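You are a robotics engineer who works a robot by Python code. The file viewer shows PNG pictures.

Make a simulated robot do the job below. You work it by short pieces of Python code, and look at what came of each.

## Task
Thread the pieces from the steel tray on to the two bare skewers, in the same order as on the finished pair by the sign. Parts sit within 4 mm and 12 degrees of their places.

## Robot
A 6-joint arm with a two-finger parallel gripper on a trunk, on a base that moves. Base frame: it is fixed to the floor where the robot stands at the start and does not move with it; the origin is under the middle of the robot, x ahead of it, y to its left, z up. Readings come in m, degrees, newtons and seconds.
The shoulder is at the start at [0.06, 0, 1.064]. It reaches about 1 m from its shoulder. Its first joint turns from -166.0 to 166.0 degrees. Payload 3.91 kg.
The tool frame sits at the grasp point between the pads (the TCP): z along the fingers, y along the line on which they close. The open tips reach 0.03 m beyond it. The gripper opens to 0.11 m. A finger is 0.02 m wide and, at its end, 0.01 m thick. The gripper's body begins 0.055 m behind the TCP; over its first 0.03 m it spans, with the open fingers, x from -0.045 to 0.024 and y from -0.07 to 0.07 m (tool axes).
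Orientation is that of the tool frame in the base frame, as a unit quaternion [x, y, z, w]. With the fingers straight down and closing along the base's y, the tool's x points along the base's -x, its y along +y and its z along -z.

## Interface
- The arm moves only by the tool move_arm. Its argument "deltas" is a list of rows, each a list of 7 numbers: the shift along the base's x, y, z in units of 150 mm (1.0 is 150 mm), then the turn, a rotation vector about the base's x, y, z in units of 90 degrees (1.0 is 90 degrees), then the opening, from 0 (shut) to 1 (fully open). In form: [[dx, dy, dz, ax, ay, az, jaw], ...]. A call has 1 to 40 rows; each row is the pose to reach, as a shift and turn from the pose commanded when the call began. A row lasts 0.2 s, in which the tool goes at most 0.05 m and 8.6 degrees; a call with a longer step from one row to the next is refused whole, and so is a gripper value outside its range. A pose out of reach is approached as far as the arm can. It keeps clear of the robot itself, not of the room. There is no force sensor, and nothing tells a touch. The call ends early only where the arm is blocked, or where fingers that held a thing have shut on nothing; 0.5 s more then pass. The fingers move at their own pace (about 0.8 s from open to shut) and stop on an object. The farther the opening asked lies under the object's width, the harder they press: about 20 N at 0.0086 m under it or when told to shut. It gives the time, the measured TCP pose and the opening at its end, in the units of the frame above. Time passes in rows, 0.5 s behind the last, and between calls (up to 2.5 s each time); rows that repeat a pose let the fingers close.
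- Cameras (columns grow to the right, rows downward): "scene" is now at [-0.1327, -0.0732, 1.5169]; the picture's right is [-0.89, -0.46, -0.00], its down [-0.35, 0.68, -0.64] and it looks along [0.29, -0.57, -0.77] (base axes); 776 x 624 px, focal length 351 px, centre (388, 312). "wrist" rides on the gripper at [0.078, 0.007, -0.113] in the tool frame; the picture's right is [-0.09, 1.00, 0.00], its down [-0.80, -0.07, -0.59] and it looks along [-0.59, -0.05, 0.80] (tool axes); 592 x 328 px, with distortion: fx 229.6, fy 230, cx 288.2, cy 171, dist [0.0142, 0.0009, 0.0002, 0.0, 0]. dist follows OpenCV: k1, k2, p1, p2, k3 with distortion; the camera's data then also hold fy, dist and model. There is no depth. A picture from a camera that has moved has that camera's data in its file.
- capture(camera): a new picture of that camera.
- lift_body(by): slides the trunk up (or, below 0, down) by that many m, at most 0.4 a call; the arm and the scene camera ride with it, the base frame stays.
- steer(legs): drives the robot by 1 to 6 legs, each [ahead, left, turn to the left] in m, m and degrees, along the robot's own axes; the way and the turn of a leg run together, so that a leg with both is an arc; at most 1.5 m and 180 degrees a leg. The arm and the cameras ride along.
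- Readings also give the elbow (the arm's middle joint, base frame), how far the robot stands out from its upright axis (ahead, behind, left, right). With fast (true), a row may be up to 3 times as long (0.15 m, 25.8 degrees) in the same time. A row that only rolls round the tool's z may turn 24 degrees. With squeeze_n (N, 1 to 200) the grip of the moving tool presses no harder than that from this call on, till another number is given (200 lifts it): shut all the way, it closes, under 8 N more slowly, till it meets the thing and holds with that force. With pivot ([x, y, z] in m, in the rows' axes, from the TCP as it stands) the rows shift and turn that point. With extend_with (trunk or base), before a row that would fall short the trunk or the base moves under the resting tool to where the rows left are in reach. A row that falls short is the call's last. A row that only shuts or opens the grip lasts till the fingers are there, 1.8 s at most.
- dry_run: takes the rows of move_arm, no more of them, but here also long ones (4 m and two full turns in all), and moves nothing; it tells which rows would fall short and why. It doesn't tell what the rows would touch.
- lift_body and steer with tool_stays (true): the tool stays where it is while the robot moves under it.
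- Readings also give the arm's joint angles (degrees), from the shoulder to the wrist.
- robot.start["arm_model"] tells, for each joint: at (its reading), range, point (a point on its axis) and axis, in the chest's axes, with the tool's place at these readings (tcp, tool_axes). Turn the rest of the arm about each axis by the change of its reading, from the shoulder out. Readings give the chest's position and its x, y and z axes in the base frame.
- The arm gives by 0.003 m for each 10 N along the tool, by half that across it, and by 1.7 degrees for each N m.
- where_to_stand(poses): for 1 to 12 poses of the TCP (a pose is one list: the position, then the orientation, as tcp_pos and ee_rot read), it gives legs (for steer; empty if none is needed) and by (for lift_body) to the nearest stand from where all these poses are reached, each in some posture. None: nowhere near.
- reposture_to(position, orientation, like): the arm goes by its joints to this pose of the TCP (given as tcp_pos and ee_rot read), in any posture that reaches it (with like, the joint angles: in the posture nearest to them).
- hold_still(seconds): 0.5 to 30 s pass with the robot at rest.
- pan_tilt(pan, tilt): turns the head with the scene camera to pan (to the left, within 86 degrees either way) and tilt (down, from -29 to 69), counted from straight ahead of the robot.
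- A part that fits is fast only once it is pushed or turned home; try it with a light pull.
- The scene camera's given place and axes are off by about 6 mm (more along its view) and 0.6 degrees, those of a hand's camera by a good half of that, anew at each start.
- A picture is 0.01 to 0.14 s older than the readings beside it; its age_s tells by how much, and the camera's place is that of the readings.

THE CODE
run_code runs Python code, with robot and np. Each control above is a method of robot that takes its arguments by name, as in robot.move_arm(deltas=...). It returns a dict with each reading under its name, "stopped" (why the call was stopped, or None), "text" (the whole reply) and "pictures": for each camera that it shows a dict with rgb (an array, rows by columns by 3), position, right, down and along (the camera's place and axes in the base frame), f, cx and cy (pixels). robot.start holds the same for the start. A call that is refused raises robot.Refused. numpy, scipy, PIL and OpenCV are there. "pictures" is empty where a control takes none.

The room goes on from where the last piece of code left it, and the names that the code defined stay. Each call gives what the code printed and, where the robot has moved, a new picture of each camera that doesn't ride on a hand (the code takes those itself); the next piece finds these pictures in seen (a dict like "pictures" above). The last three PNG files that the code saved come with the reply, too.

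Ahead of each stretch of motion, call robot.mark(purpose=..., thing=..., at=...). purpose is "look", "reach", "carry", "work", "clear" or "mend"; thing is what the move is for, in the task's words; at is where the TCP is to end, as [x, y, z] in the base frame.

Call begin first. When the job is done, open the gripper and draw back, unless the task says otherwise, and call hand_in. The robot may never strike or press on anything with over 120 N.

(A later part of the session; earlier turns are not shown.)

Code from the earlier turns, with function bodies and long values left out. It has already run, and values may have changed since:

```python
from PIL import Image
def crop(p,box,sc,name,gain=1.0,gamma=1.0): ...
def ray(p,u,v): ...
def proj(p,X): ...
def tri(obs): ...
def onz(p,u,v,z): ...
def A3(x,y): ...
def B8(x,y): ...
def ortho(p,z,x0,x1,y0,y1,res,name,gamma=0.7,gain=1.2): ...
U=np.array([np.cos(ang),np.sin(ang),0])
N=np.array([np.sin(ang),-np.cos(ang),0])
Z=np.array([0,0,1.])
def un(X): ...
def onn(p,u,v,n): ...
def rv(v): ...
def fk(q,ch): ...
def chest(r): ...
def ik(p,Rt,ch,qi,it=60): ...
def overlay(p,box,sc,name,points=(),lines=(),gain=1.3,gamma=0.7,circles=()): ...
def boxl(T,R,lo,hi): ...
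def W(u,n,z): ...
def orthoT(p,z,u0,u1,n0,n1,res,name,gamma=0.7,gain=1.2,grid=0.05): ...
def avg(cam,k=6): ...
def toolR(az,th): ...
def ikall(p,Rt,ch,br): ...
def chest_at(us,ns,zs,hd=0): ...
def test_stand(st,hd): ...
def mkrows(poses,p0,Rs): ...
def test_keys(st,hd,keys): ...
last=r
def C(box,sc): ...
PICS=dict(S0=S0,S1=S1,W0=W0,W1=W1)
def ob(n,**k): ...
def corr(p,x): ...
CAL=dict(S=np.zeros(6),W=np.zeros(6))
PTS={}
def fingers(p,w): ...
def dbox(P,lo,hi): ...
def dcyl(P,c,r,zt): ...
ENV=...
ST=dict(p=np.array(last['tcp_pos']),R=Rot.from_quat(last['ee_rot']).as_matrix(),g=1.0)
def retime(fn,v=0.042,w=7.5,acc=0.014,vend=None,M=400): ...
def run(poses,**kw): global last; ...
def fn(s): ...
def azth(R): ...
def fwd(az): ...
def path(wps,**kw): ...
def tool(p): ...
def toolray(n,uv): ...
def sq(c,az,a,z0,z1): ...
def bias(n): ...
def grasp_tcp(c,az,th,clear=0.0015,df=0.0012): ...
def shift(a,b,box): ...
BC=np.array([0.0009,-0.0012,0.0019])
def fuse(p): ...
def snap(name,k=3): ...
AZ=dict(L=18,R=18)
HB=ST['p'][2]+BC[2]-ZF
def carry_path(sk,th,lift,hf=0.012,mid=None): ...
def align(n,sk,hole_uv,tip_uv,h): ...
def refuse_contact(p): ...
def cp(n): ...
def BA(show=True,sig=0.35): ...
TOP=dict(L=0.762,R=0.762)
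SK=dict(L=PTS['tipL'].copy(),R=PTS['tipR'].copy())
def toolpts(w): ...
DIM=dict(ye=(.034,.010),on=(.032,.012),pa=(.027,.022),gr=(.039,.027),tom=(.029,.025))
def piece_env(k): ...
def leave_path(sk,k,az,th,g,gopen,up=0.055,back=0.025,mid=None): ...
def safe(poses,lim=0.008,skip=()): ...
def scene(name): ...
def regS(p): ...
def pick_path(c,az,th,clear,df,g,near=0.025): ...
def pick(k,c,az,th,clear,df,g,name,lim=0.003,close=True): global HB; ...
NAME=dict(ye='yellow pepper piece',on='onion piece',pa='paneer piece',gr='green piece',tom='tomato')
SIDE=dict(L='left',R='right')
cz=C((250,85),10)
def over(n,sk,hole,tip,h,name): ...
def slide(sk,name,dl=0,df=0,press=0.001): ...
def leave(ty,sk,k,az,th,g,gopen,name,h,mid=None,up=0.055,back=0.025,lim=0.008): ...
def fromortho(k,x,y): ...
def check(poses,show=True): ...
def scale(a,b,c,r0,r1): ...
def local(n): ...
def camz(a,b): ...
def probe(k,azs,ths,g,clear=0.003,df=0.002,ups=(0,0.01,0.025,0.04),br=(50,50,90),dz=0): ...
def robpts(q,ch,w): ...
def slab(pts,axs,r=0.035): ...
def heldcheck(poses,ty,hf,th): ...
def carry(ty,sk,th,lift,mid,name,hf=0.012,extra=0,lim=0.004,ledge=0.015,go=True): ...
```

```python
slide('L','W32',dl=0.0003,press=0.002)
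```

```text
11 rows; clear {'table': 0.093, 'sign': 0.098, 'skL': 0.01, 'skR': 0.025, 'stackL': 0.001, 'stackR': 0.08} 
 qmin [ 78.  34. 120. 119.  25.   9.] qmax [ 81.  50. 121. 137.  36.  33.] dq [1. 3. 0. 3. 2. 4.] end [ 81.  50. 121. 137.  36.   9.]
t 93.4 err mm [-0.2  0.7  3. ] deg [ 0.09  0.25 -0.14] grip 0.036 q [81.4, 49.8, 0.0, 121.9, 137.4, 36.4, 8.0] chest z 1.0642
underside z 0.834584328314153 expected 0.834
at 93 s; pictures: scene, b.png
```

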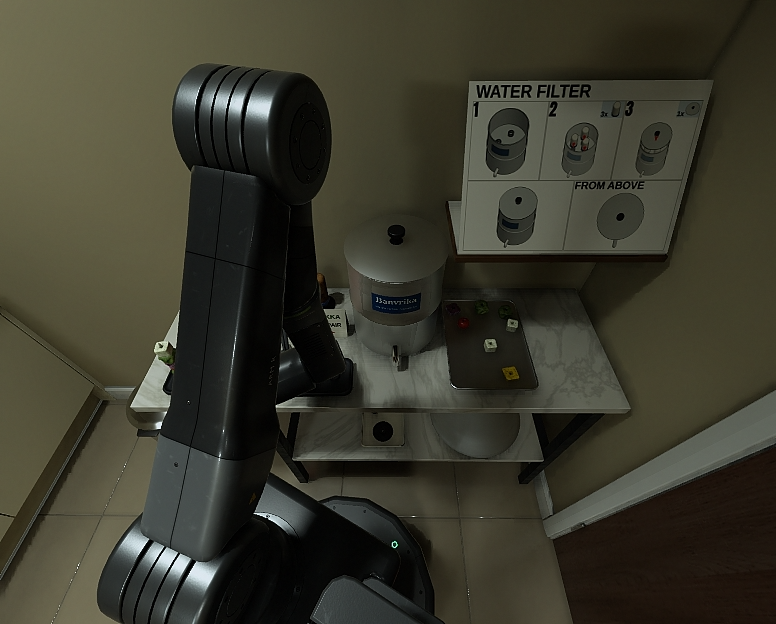

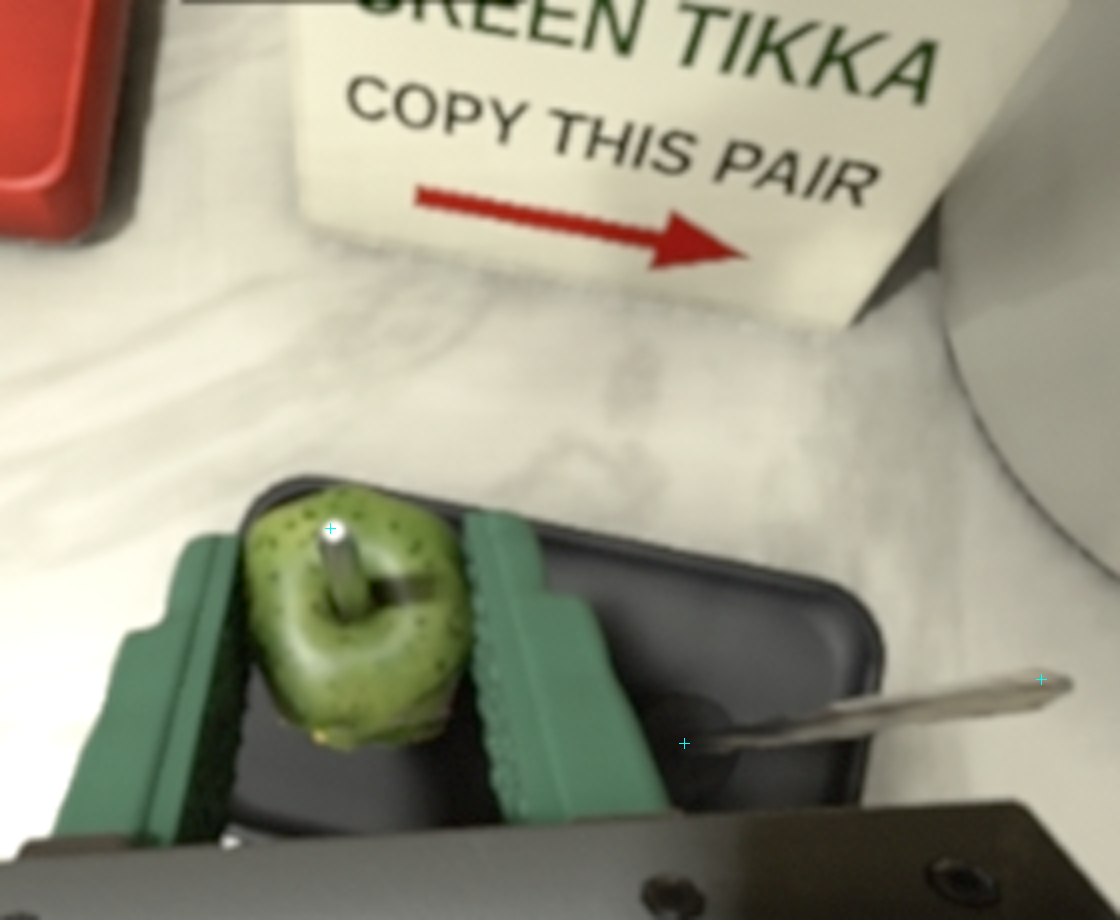

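```python
a=C((200,0),4)
for k,xy in dict(tipL=(335,530),tipR=(1062,683),arrow=(752,258),arrowtail=(415,196),barb=(647,271),signBR=(848,328)).items():ob(k,W32=a(*xy))
for k,xy in dict(tipL=(334,526),baseR=(700,711),arrow=(783,176),arrowtail=(417,107),barb=(669,193),signBR=(879,263)).items():ob(k,W25=a(*xy))
for k,xy in dict(tipL=(311,486),baseR=(730,713),arrow=(828,125),arrowtail=(421,48),barb=(697,146),signBR=(930,219)).items():ob(k,W20=a(*xy))
for k,xy in dict(tipL=(256,311),baseR=(783,705),arrow=(896,21),barb=(741,51),signBR=(1008,139)).items():ob(k,W15=a(*xy))
keep={k:PTS[k].copy() for k in PTS};calkeep=dict(CAL)
BA(False)
for k in('tipL','tipR','baseR','pa_f','on_b','refLtop','refRtop'):print(k,un(PTS[k]),un(keep[k]))
SK=dict(L=PTS['tipL'].copy(),R=PTS['tipR'].copy())
leave('gr','L','pa_f',3,38,0.38,0.46,'W33',0.0265,mid=[(W(-0.27,0.635,0.85),7,38,0.38)])
```

```text
S [-1.2259  1.2608 -4.5523] [-0.2314 -0.1161  0.0196] sd [2.5 2.4 2.3] [0.16 0.16 0.12]
W [ 0.0908 -1.7219  0.2263] [-0.0008 -0.1373 -0.1005] sd [0.5 0.7 1.8] [0.09 0.08 0.11]
tipL [0.1709 0.6298 0.8939] [0.1711 0.6299 0.8935]
tipR [0.0914 0.6312 0.8954] [0.0916 0.6314 0.8949]
baseR [0.0907 0.6309 0.7615] [0.0907 0.6307 0.7613]
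pa_f [-0.3077  0.7212  0.768 ] [-0.3079  0.7211  0.7684]
on_b [-0.2269  0.849   0.7603] [-0.2271  0.849   0.7605]
refLtop [0.4529 0.6308 0.8847] [0.4535 0.6306 0.8845]
refRtop [0.3733 0.631  0.8851] [0.3739 0.6309 0.8846]
18 rows; clear {'filter': 0.095, 'tap': 0.061, 'ledge': 0.057, 'table': 0.062, 'sign': 0.095, 'skL': 0.02, 'skR': 0.025, 'tom_b': 0.088, 'gr_b2': 0.115, 'pa_b': 0.085, 'ye_f': 0.059, 'rim': 0.083, 'stackL': 0.002, 'stackR': 0.077, 'pa_f': 0.038} 
 qmin [81. 42. 65. 53. 36.  8.] qmax [117.  64. 127. 137.  40.  87.] dq [ 7.  3.  7. 12.  1.  8.] end [114.  64.  65.  53.  39.  87.]
t 94.2 err mm [0.1 1.2 2.5] deg [ 0.13  0.23 -0.23] grip 0.0506 q [81.3, 49.8, 0.0, 122.0, 137.5, 36.5, 7.9] chest z 1.0641
t 98.0 err mm [-0.9  1.4  0.5] deg [0.38 0.02 0.39] grip 0.0419 q [114.2, 63.8, 0.0, 65.7, 52.3, 39.1, 86.7] chest z 1.0648
at 98 s; pictures: scene, b.png, a.png
```

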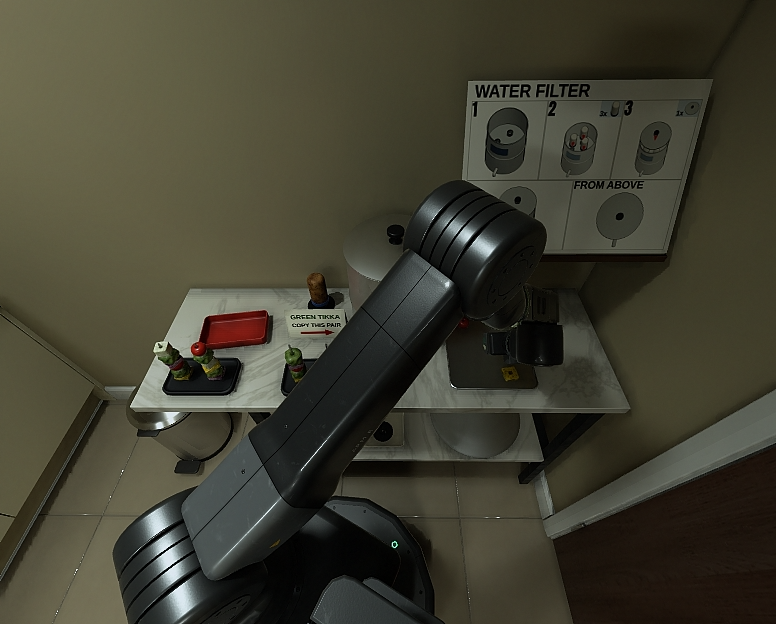

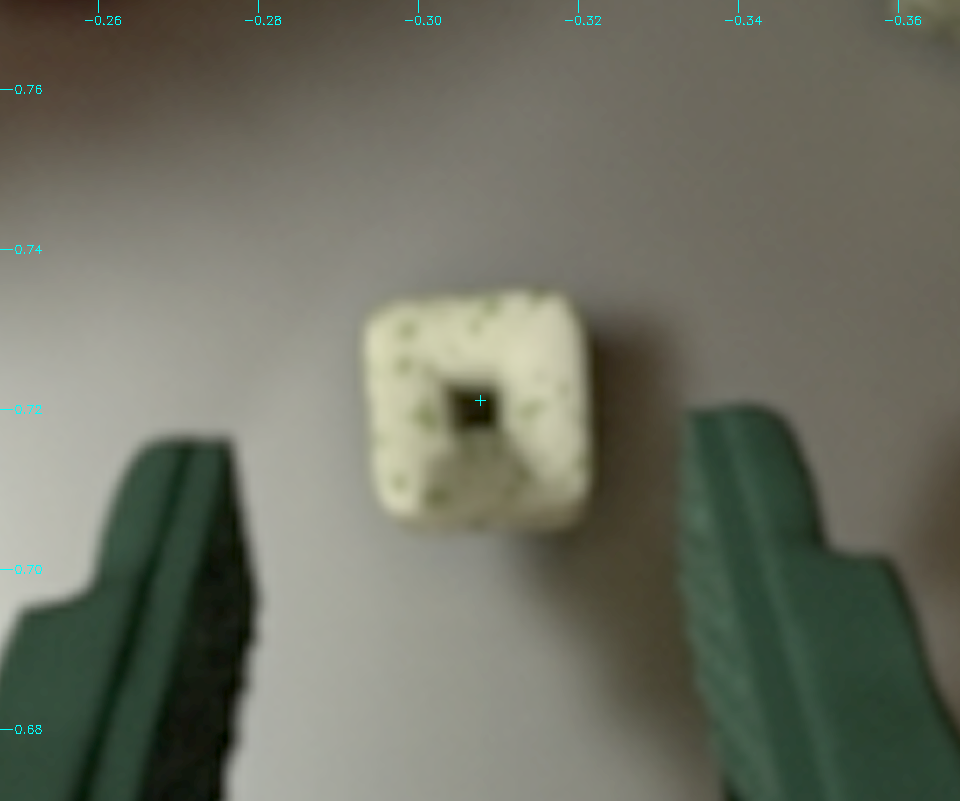

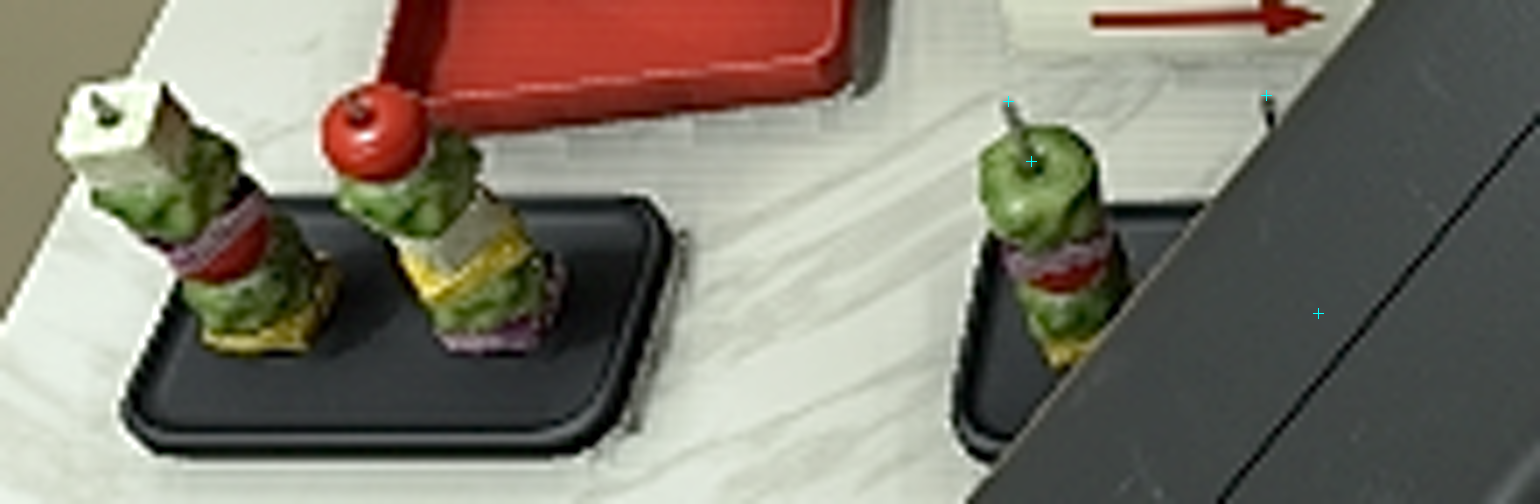

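```python
if pick('pa_f',fromortho('pa_f',476,405)-0.6*local('W33'),3,38,.004,.0015,0.38,'W34',lim=0.002) and abs(last['grip_width']-0.028)<0.003:
    crop(PICS['W34'],(190,60,400,220),4,'c.png',1.3,.7)
    carry('pa','L',38,0.03,[(W(-0.25,0.66,0.86),10,38,0)],'W35',hf=0.0115)
```

```text
7 rows; clear {'filter': 0.11, 'ledge': 0.056, 'table': 0.009, 'on_b': 0.109, 'tom_b': 0.053, 'gr_b1': 0.1, 'gr_b2': 0.084, 'pa_b': 0.048, 'ye_f': 0.035, 'rim': 0.051, 'pa_f': 0.007} 
 qmin [112.  64.  61.  52.  36.  85.] qmax [114.  71.  66.  55.  39.  87.] dq [1. 2. 1. 1. 1. 1.] end [112.  71.  61.  55.  36.  85.]
t 100.8 err mm [1.3 0.8 0.1] deg [-0.06 -0.01  0.22] grip 0.0266 q [112.4, 70.5, 0.0, 61.1, 55.2, 36.5, 84.9] chest z 1.0648
held piece clear {'skL': 0.016, 'skR': 0.02}
18 rows; clear {'filter': 0.067, 'tap': 0.065, 'ledge': 0.051, 'table': 0.016, 'skL': 0.034, 'skR': 0.03, 'on_b': 0.112, 'tom_b': 0.055, 'gr_b1': 0.099, 'gr_b2': 0.086, 'pa_b': 0.052, 'ye_f': 0.042, 'rim': 0.056, 'stackL': 0.052} 
 qmin [75. 28. 61. 53. 19. 52.] qmax [113.  70. 121. 102.  41.  87.] dq [6. 4. 6. 7. 3. 4.] end [ 75.  29. 121. 102.  19.  52.]
t 104.9 err mm [-0.6 -0.1 -0.5] deg [-0.18  0.15  0.28] grip 0.0266 q [76.0, 28.9, 0.0, 121.6, 102.7, 19.0, 50.9] chest z 1.0648
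tip expected [[381. 287.]]
at 105 s; pictures: scene, c.png, b.png, a.png
```

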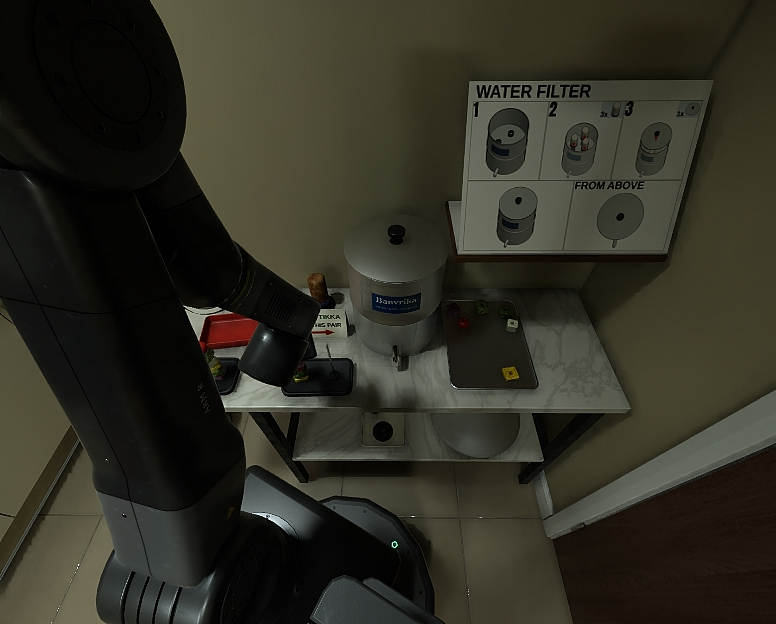

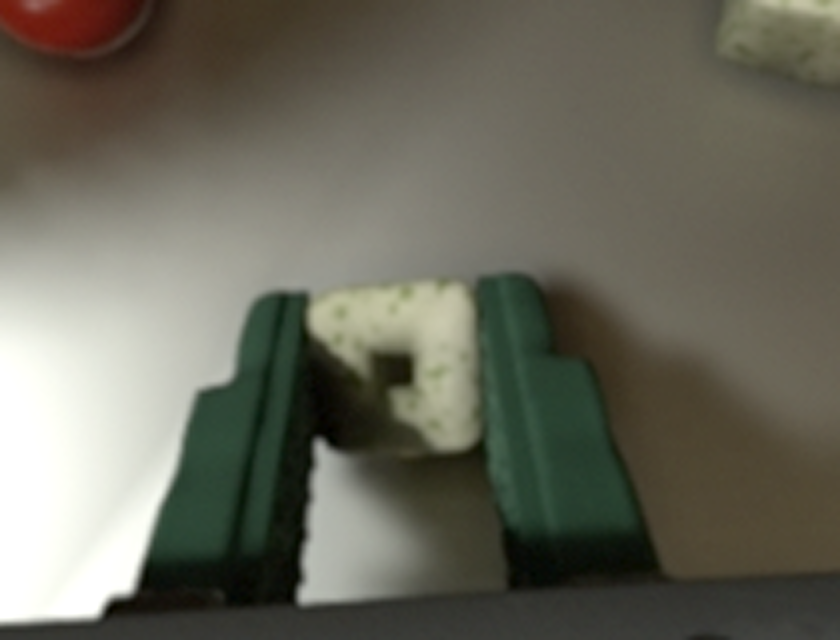

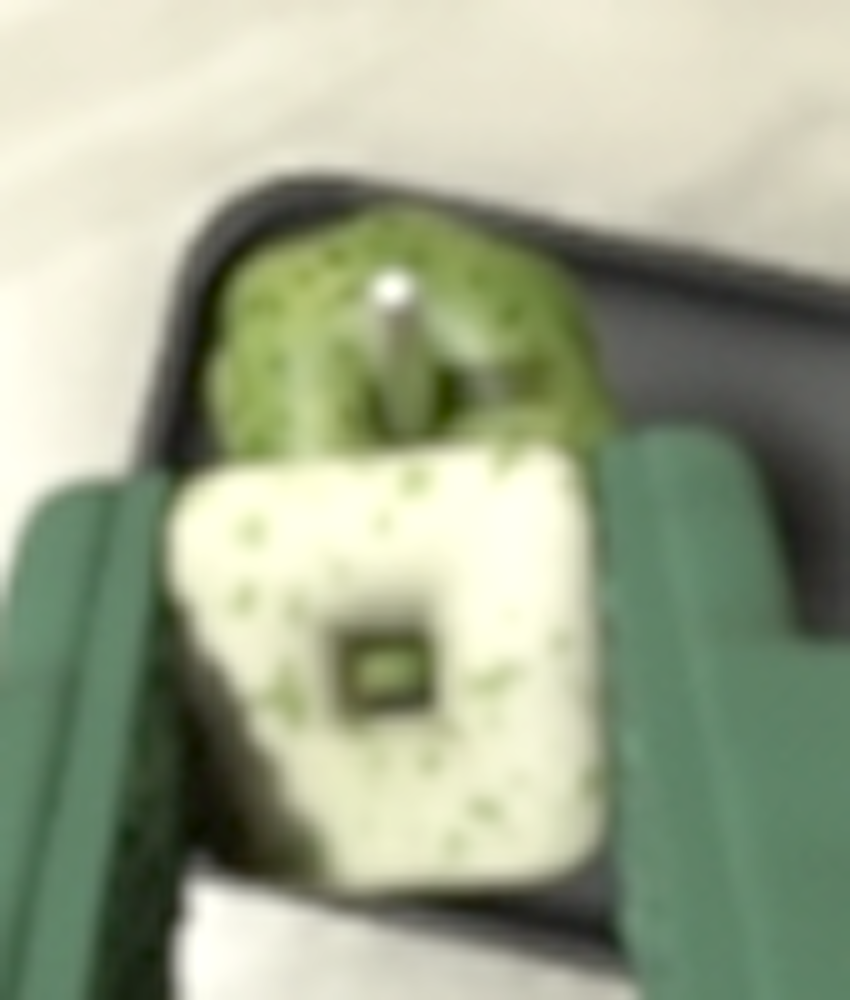

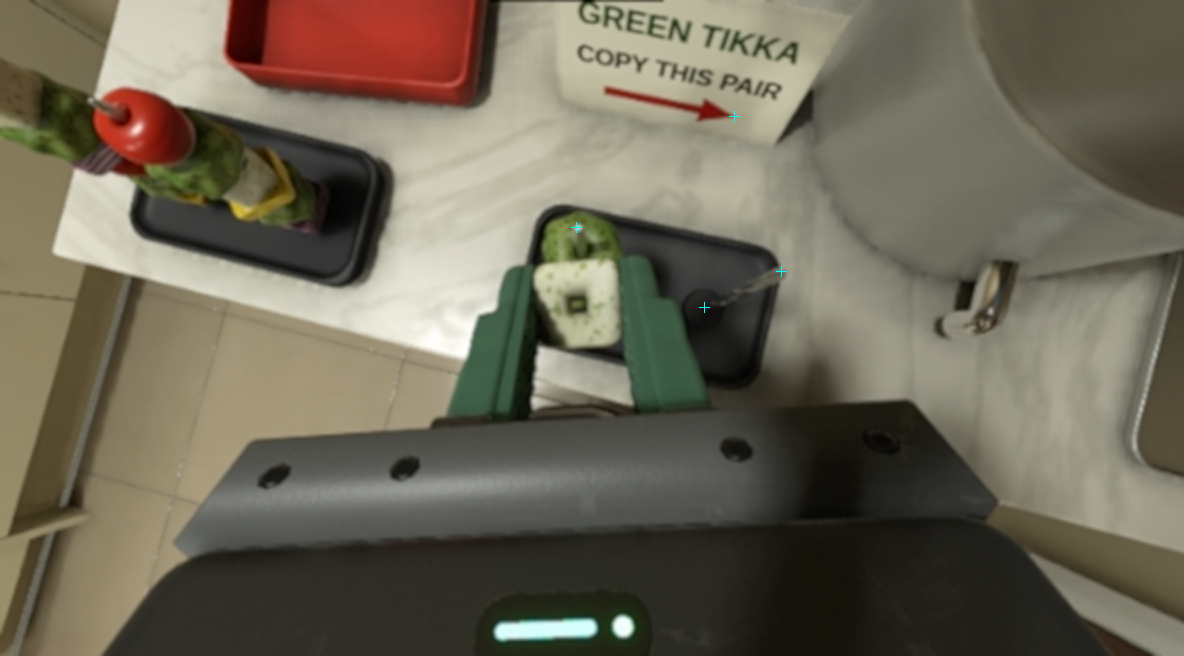

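```python
over('W35','L',(387,668),(392,288),0.020,'W36')
```

```text
hole f,left 10.5 -0.1 tip [0.17   0.6299 0.8939] dev [-0.9  0.1  0. ]
t 106.3 err mm [ 1.6  1.6 -0.2] deg [-0.18  0.15  0.28] grip 0.0266 q [72.5, 32.0, 0.0, 117.2, 103.2, 17.0, 53.5] chest z 1.0648
tip should show at [[404. 703.]]
at 106 s; pictures: scene, b.png
```

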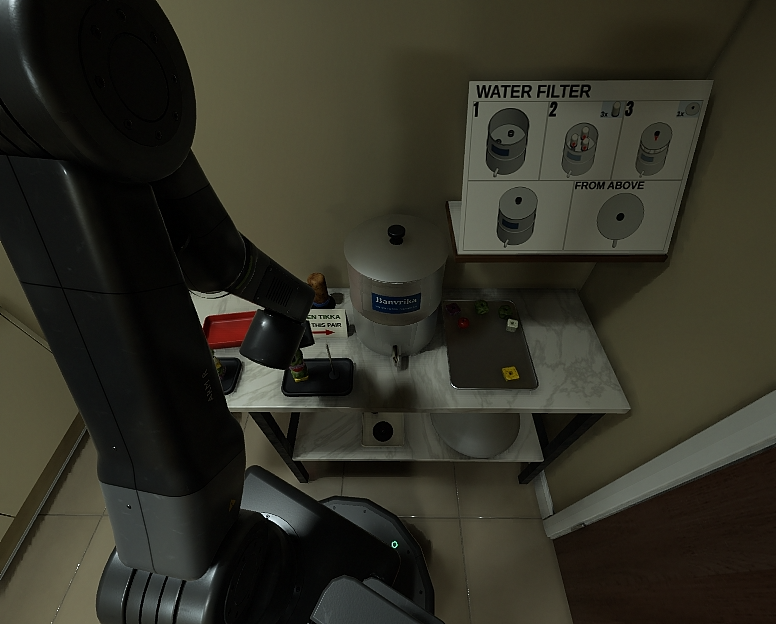

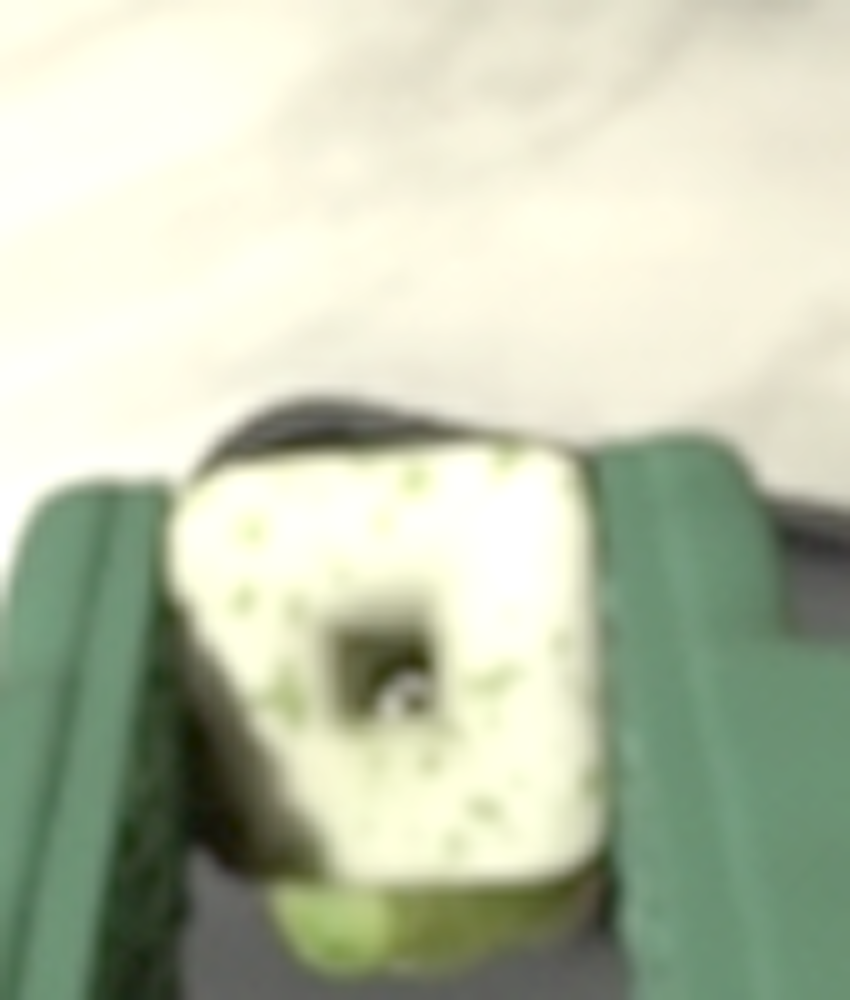

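```python
TOP['L']=0.860
slide('L','W37',press=0.0015)
print('on_b');probe('on_b',(24.5,),(50,52,54),0.41,.004,0,ups=(0,0.01,0.02))
probe('on_b',(24.5,),(50,52,54),0.41,.004,0,ups=(0.035,))
c=un(PTS['on_b'])
Image.fromarray(np.hstack([orthoT(cp(n),.749,-.27,-.18,.81,.90,.00015,None,.5,2,grid=0.02) for n in('W3','W28')])).save('a.png')
```

```text
9 rows; clear {'sign': 0.098, 'skL': 0.01, 'skR': 0.039, 'stackL': 0.003, 'stackR': 0.105} 
 qmin [ 72.  32. 117. 103.  17.  29.] qmax [ 77.  41. 118. 123.  23.  54.] dq [1. 2. 0. 4. 1. 5.] end [ 77.  41. 118. 123.  23.  29.]
t 108.4 err mm [-0.1  2.1  1.8] deg [-0.14  0.    0.33] grip 0.0266 q [77.2, 40.6, 0.0, 118.8, 122.7, 23.1, 28.4] chest z 1.0649
underside z 0.8598554217067278 expected 0.86
on_b
24.5 50 [105.  79.  45.  63.  52.  74.] 0.0 {'ledge': 0.0112, 'tom_b': 0.0137, 'gr_b1': 0.015, 'rim': -0.0} -36 [-0.312  0.731  1.023] 0.0
24.5 52 [105.  79.  45.  65.  53.  72.] 0.0 {'ledge': 0.0189, 'tom_b': 0.0141, 'gr_b1': 0.015, 'rim': -0.0} -56 [-0.238  0.729  1.013] 0.0
24.5 54 [106.  80.  45.  68.  54.  70.] 0.0 {'ledge': 0.0244, 'tom_b': 0.0143, 'gr_b1': 0.015, 'rim': -0.0} -56 [-0.245  0.725  1.01 ] 0.0
24.5 50 [105.  75.  47.  61.  53.  77.] 0.0 {'ledge': 0.0016} -38 [-0.322  0.743  1.027] 0.0
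24.5 52 [105.  76.  47.  64.  54.  74.] 0.0 {'ledge': 0.0085} -55 [-0.242  0.735  1.022] 0.0
24.5 54 [106.  76.  47.  66.  55.  72.] 0.0 {'ledge': 0.0141} -55 [-0.249  0.73   1.019] 0.0
at 108 s; pictures: scene, b.png, a.png
```

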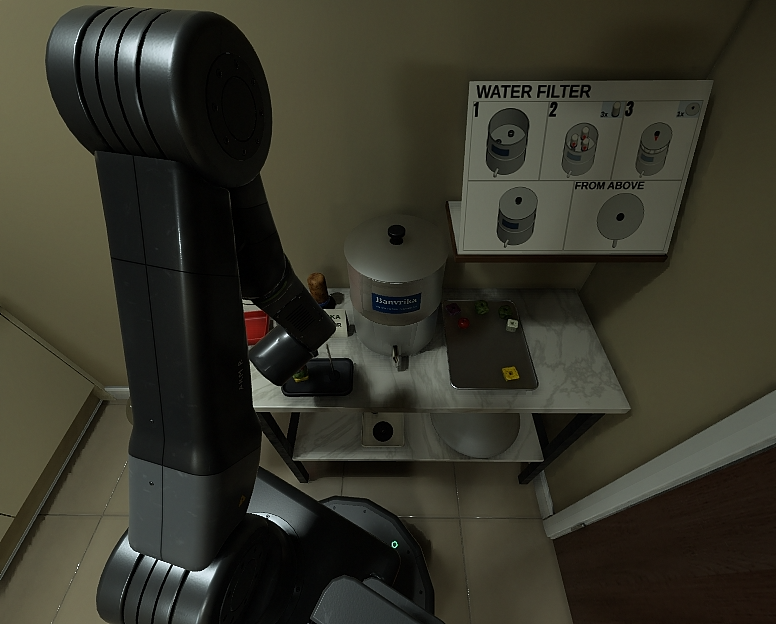

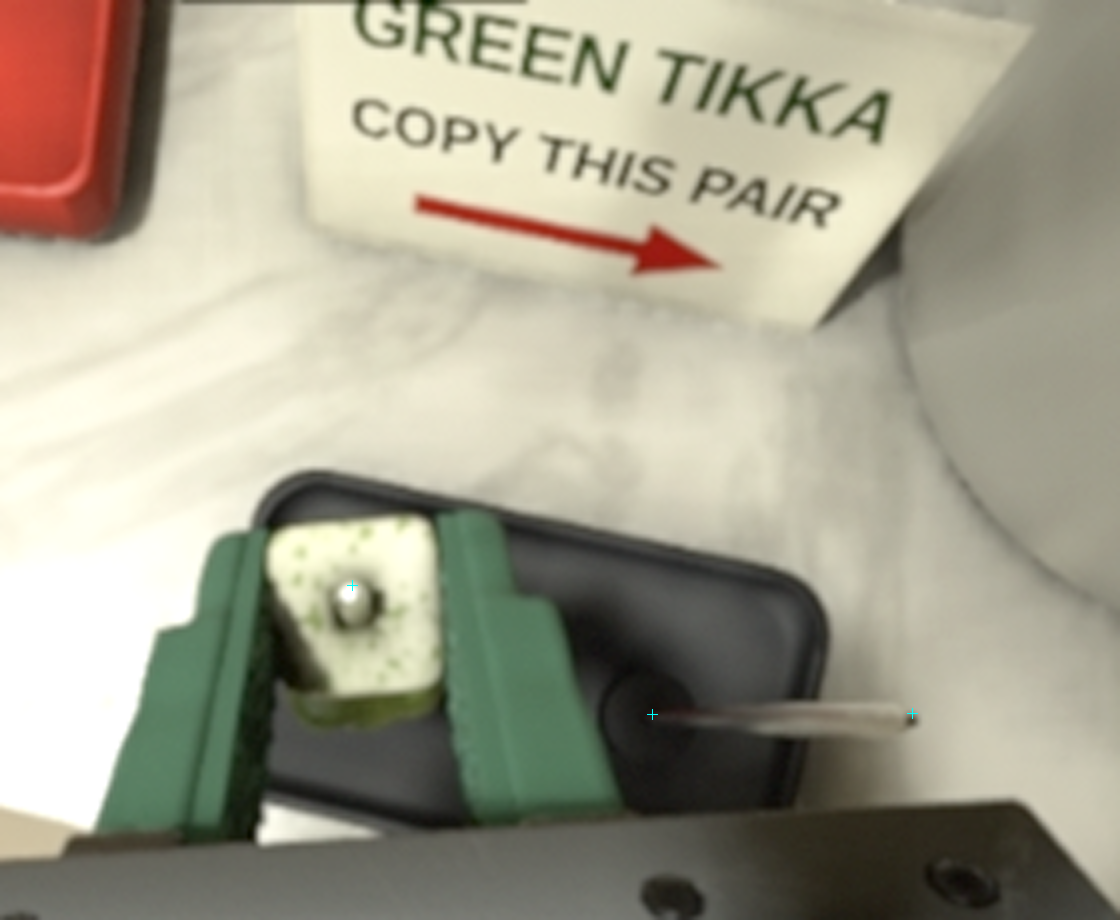

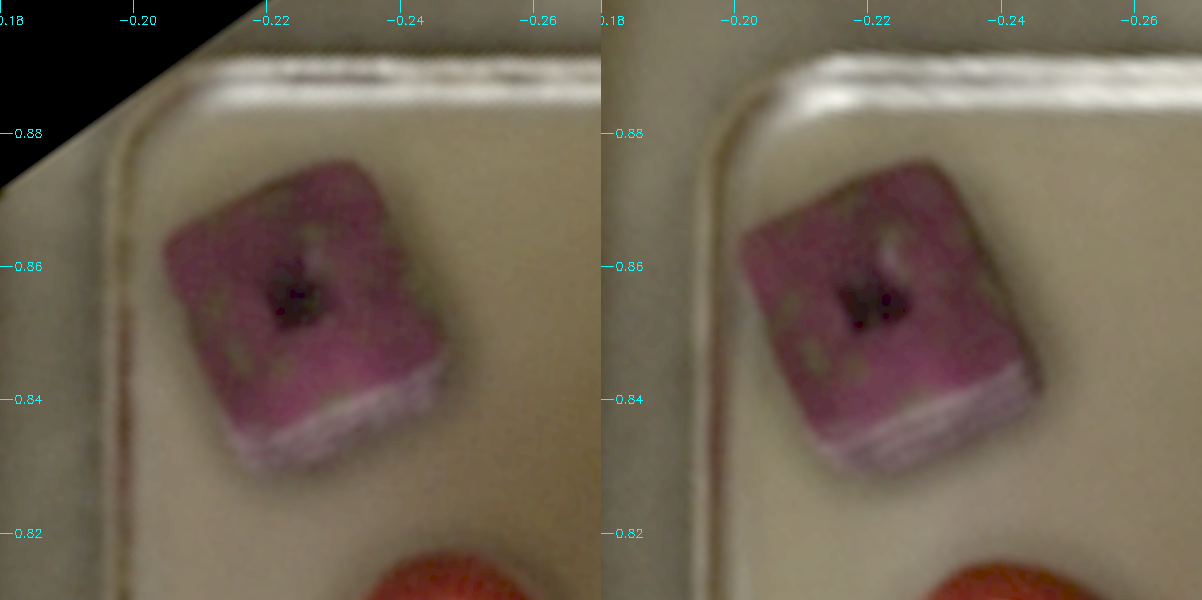

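```python
TOP['L']+=0.022
mid=[(W(-0.275,0.66,0.85),22,50,0.385),(W(-0.278,0.73,0.832),24.5,52,0.385)]
poses=leave_path('L','on_b',24.5,52,0.385,0.385,0.043,0.045,mid);m,Q=check(poses)
TOP['L']-=0.022
if m['ledge']>0.025 and m['filter']>0.02:
    leave('pa','L','on_b',24.5,52,0.385,0.385,'W38',0.022,mid=mid,up=0.043,back=0.045)
    crop(PICS['W38'],(0,0,592,328),2,'c.png',1.2,0.6)
```

```text
21 rows; clear {'filter': 0.04, 'tap': 0.074, 'ledge': 0.03, 'wall': 0.114, 'table': 0.049, 'sign': 0.096, 'skL': 0.016, 'skR': 0.032, 'on_b': 0.045, 'tom_b': 0.021, 'gr_b1': 0.032, 'gr_b2': 0.072, 'pa_b': 0.059, 'ye_f': 0.079, 'rim': 0.044, 'stackL': -0.003, 'stackR': 0.104} 
 qmin [77. 32. 51. 62. 23. 28.] qmax [121.  74. 125. 123.  59.  70.] dq [ 6.  4.  8. 11.  4.  5.] end [109.  74.  51.  64.  56.  70.]
21 rows; clear {'filter': 0.04, 'tap': 0.074, 'ledge': 0.03, 'wall': 0.114, 'table': 0.049, 'sign': 0.096, 'skL': 0.016, 'skR': 0.032, 'on_b': 0.045, 'tom_b': 0.021, 'gr_b1': 0.032, 'gr_b2': 0.072, 'pa_b': 0.059, 'ye_f': 0.079, 'rim': 0.044, 'stackL': -0.003, 'stackR': 0.104} 
 qmin [77. 32. 51. 62. 23. 28.] qmax [121.  74. 125. 123.  59.  70.] dq [ 6.  4.  8. 11.  4.  5.] end [109.  74.  51.  64.  56.  70.]
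t 109.3 err mm [0.  0.6 0.9] deg [ 0.31 -0.01  0.21] grip 0.0426 q [76.9, 40.6, 0.0, 118.6, 121.6, 22.6, 29.8] chest z 1.0648
t 113.8 err mm [0.6 0.3 1.7] deg [0.1  0.19 0.1 ] grip 0.0426 q [109.2, 73.1, 0.0, 51.6, 64.1, 55.5, 69.9] chest z 1.0645
at 114 s; pictures: scene, b.png, a.png, c.png
```

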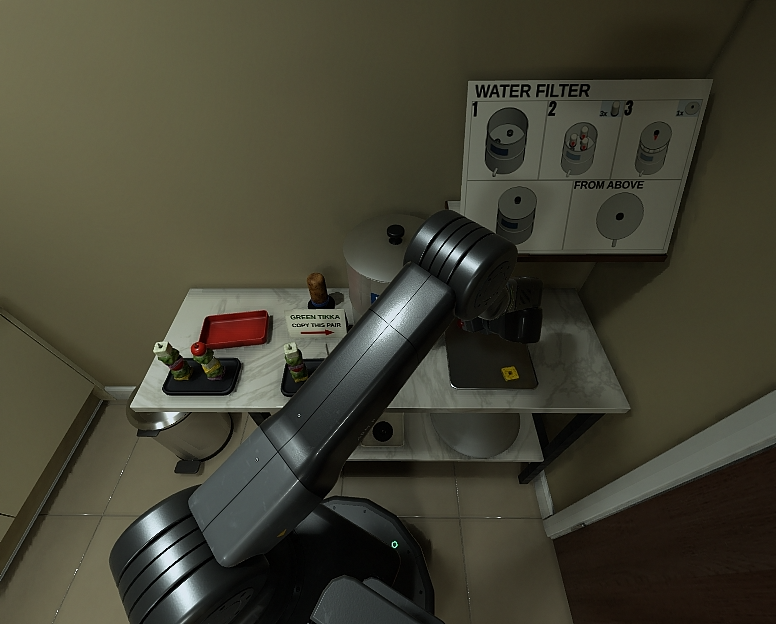

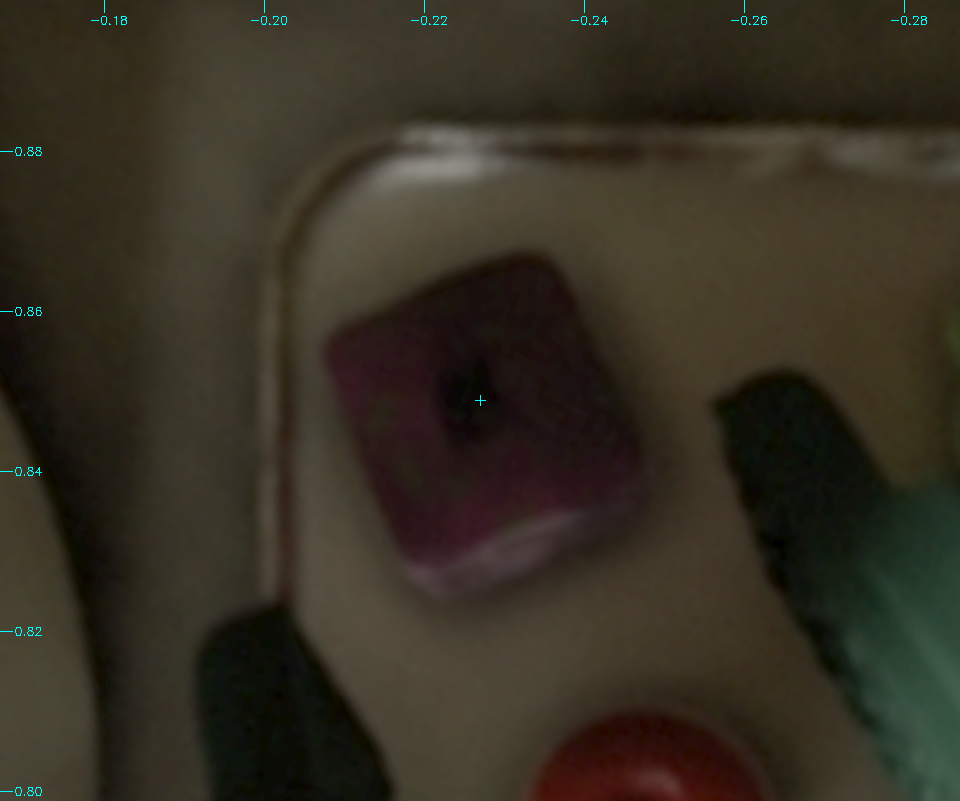

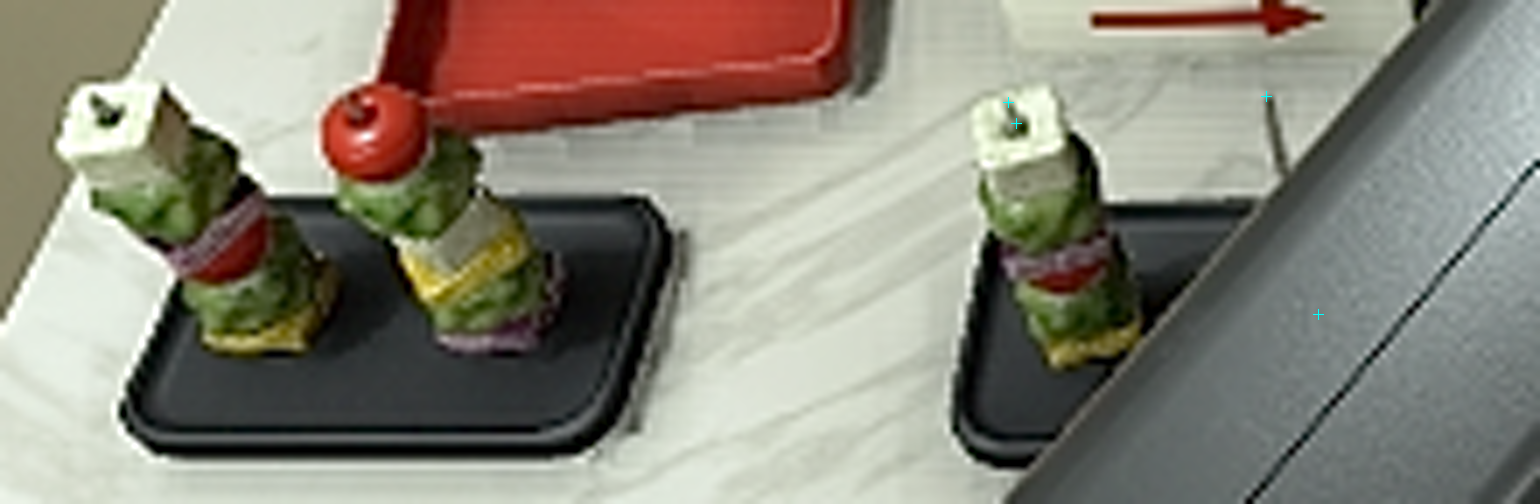

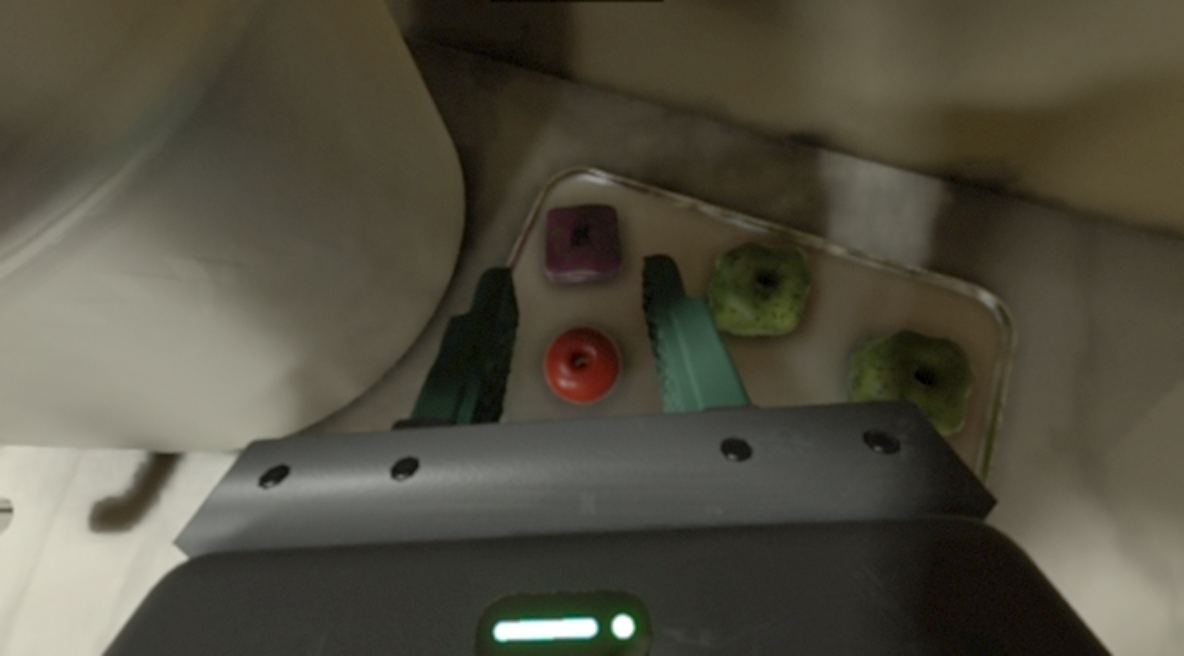

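```python
def pick_path(c,az,th,clear,df,g,near=0.025):
    gp=grasp_tcp(c,az,th,clear,df)-BC
    if th>46: near=0.017
    return path([(gp+Z*near-fwd(az)*(0.004 if th<46 else 0.007),az,th,g),(gp,az,th,g)],v=0.022,acc=0.007,vend=0.6)
c=fromortho('on_b',480,407)-0.6*local('W38');m,Q=check(pick_path(c,23.5,52,.0038,-.001,0.385))
if m['ledge']>0.018 and min(v for k,v in m.items() if k!='rim')>0.003:
    pick('on_b',c,23.5,52,.0038,-.001,0.385,'W39',lim=-0.0005)
    crop(PICS['W39'],(0,0,592,328),2.5,'b.png',1.5,0.6)
```

```text
7 rows; clear {'filter': 0.021, 'ledge': 0.023, 'wall': 0.072, 'table': 0.009, 'on_b': 0.005, 'tom_b': 0.014, 'gr_b1': 0.017, 'gr_b2': 0.052, 'pa_b': 0.045, 'ye_f': 0.096, 'rim': -0.0} 
 qmin [105.  73.  46.  64.  52.  70.] qmax [109.  79.  52.  66.  56.  72.] dq [1. 1. 1. 0. 1. 1.] end [105.  79.  46.  66.  52.  72.]
7 rows; clear {'filter': 0.021, 'ledge': 0.023, 'wall': 0.072, 'table': 0.009, 'on_b': 0.005, 'tom_b': 0.014, 'gr_b1': 0.017, 'gr_b2': 0.052, 'pa_b': 0.045, 'ye_f': 0.096, 'rim': -0.0} 
 qmin [105.  73.  46.  64.  52.  70.] qmax [109.  79.  52.  66.  56.  72.] dq [1. 1. 1. 0. 1. 1.] end [105.  79.  46.  66.  52.  72.]
t 116.7 err mm [-0.7  2.5  1.9] deg [ 0.16 -0.24  0.2 ] grip 0.0336 q [105.5, 78.8, 0.0, 46.1, 65.8, 52.3, 71.9] chest z 1.0645
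at 117 s; pictures: scene, a.png, b.png
```

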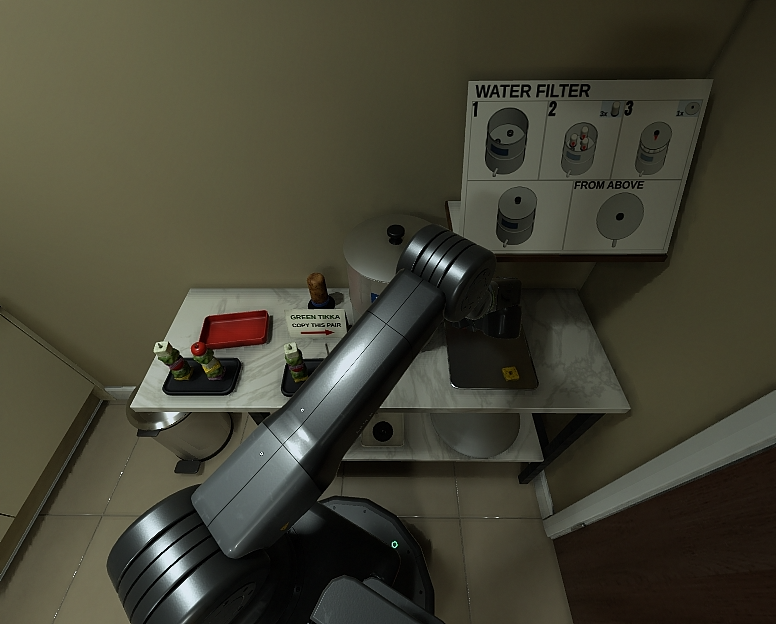

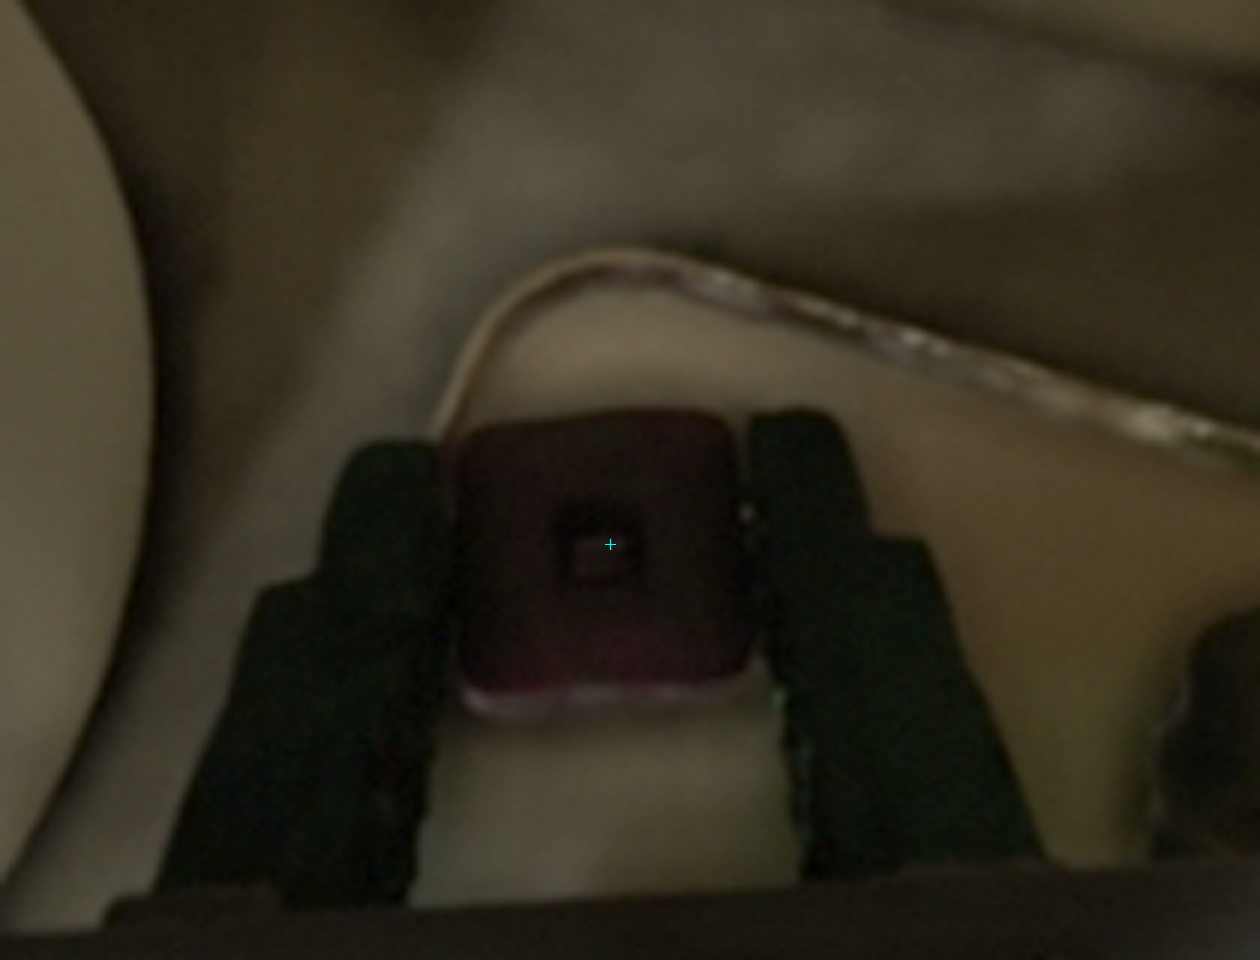

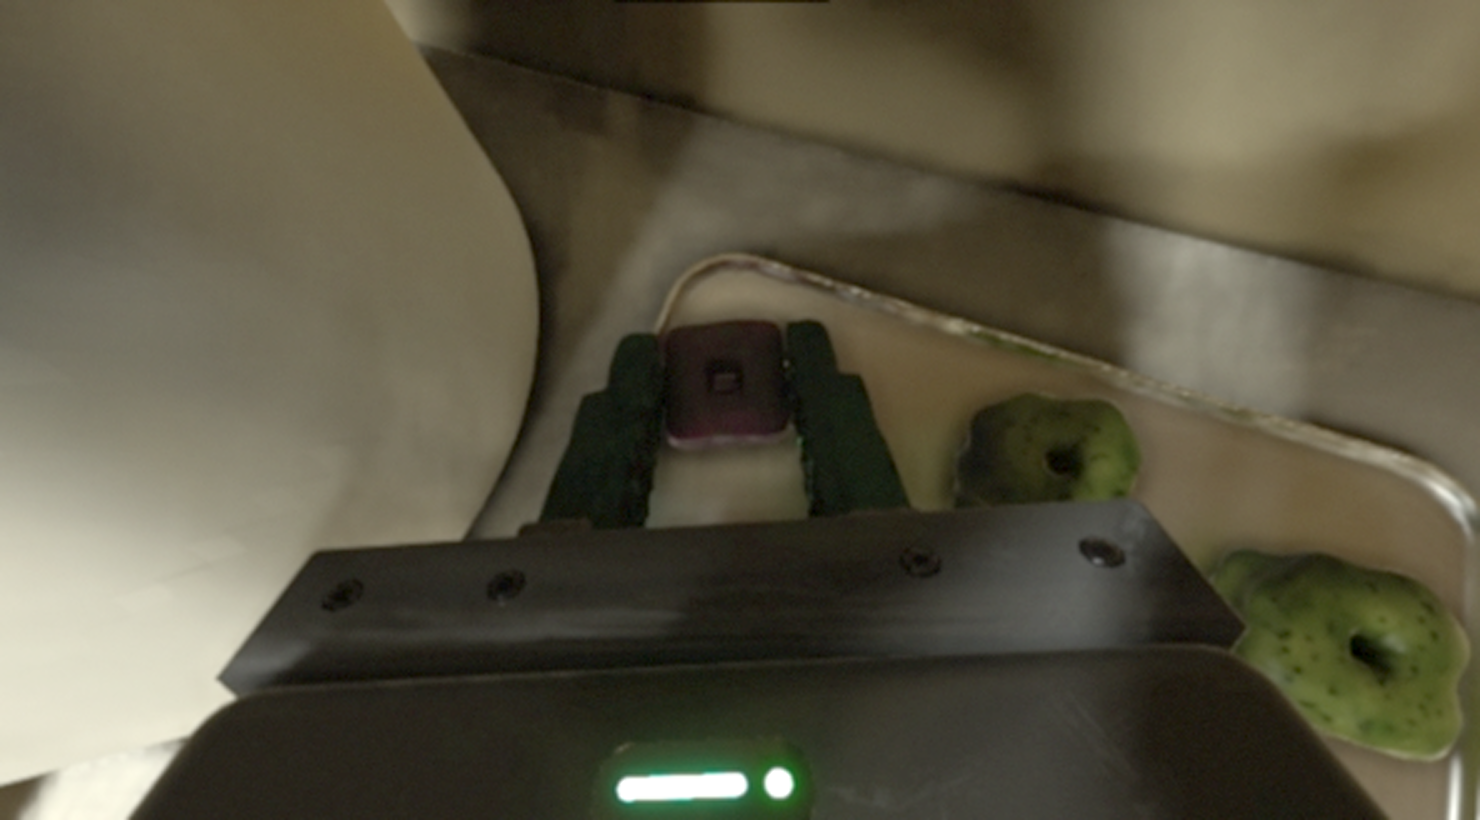

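```python
HB+=0.0007
p0=ST['p'].copy();f=fwd(23.5)
carry('on','R',52,0.015,[(p0+Z*0.034-f*0.028,23.5,52,0),(p0+Z*0.055-f*0.09,23,52,0),(W(-0.235,0.655,0.862),21,52,0)],'W40',hf=0.015,extra=0.004,lim=0.003,ledge=0.016)
```

```text
held piece clear {'filter': 0.036, 'skR': 0.016, 'tom_b': 0.004, 'gr_b1': 0.034, 'rim': 0.003}
carry not run
18 rows; clear {'filter': 0.022, 'tap': 0.065, 'ledge': 0.023, 'wall': 0.076, 'table': 0.015, 'skL': 0.075, 'skR': 0.037, 'tom_b': 0.016, 'gr_b1': 0.023, 'gr_b2': 0.053, 'pa_b': 0.048, 'ye_f': 0.08, 'rim': 0.007, 'stackL': 0.064} 
 qmin [101.  37.  46.  64.  43.  25.] qmax [119.  79. 122. 107.  57.  72.] dq [3. 4. 7. 7. 2. 5.] end [101.  37. 122. 107.  43.  25.]
at 117 s; pictures: none, as the robot has not moved
```

```python
_hc=heldcheck
def heldcheck(poses,ty,hf,th):
    r_=ENV.pop('rim');v=_hc(poses,ty,hf,th);ENV['rim']=r_;return v
carry('on','R',52,0.018,[(p0+Z*0.037-f*0.026,23.5,52,0),(p0+Z*0.058-f*0.09,23,52,0),(W(-0.235,0.655,0.862),21,52,0)],'W40',hf=0.015,extra=0.004,lim=0.003,ledge=0.016)
```

```text
held piece clear {'filter': 0.036, 'skR': 0.016, 'tom_b': 0.007, 'gr_b1': 0.035}
18 rows; clear {'filter': 0.021, 'tap': 0.065, 'ledge': 0.021, 'wall': 0.075, 'table': 0.015, 'skL': 0.075, 'skR': 0.037, 'tom_b': 0.016, 'gr_b1': 0.023, 'gr_b2': 0.052, 'pa_b': 0.048, 'ye_f': 0.083, 'stackL': 0.064, 'rim': 0.007} 
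 qmin [101.  37.  46.  64.  43.  25.] qmax [119.  79. 122. 107.  57.  73.] dq [3. 4. 7. 7. 2. 5.] end [101.  37. 122. 107.  43.  25.]
t 120.7 err mm [ 0.3  1.1 -0.8] deg [ 0.25 -0.09  0.36] grip 0.0335 q [101.1, 37.4, 0.0, 122.5, 106.6, 43.2, 24.8] chest z 1.0642
tip expected [[402. 352.]]
at 121 s; pictures: scene, b.png, a.png
```

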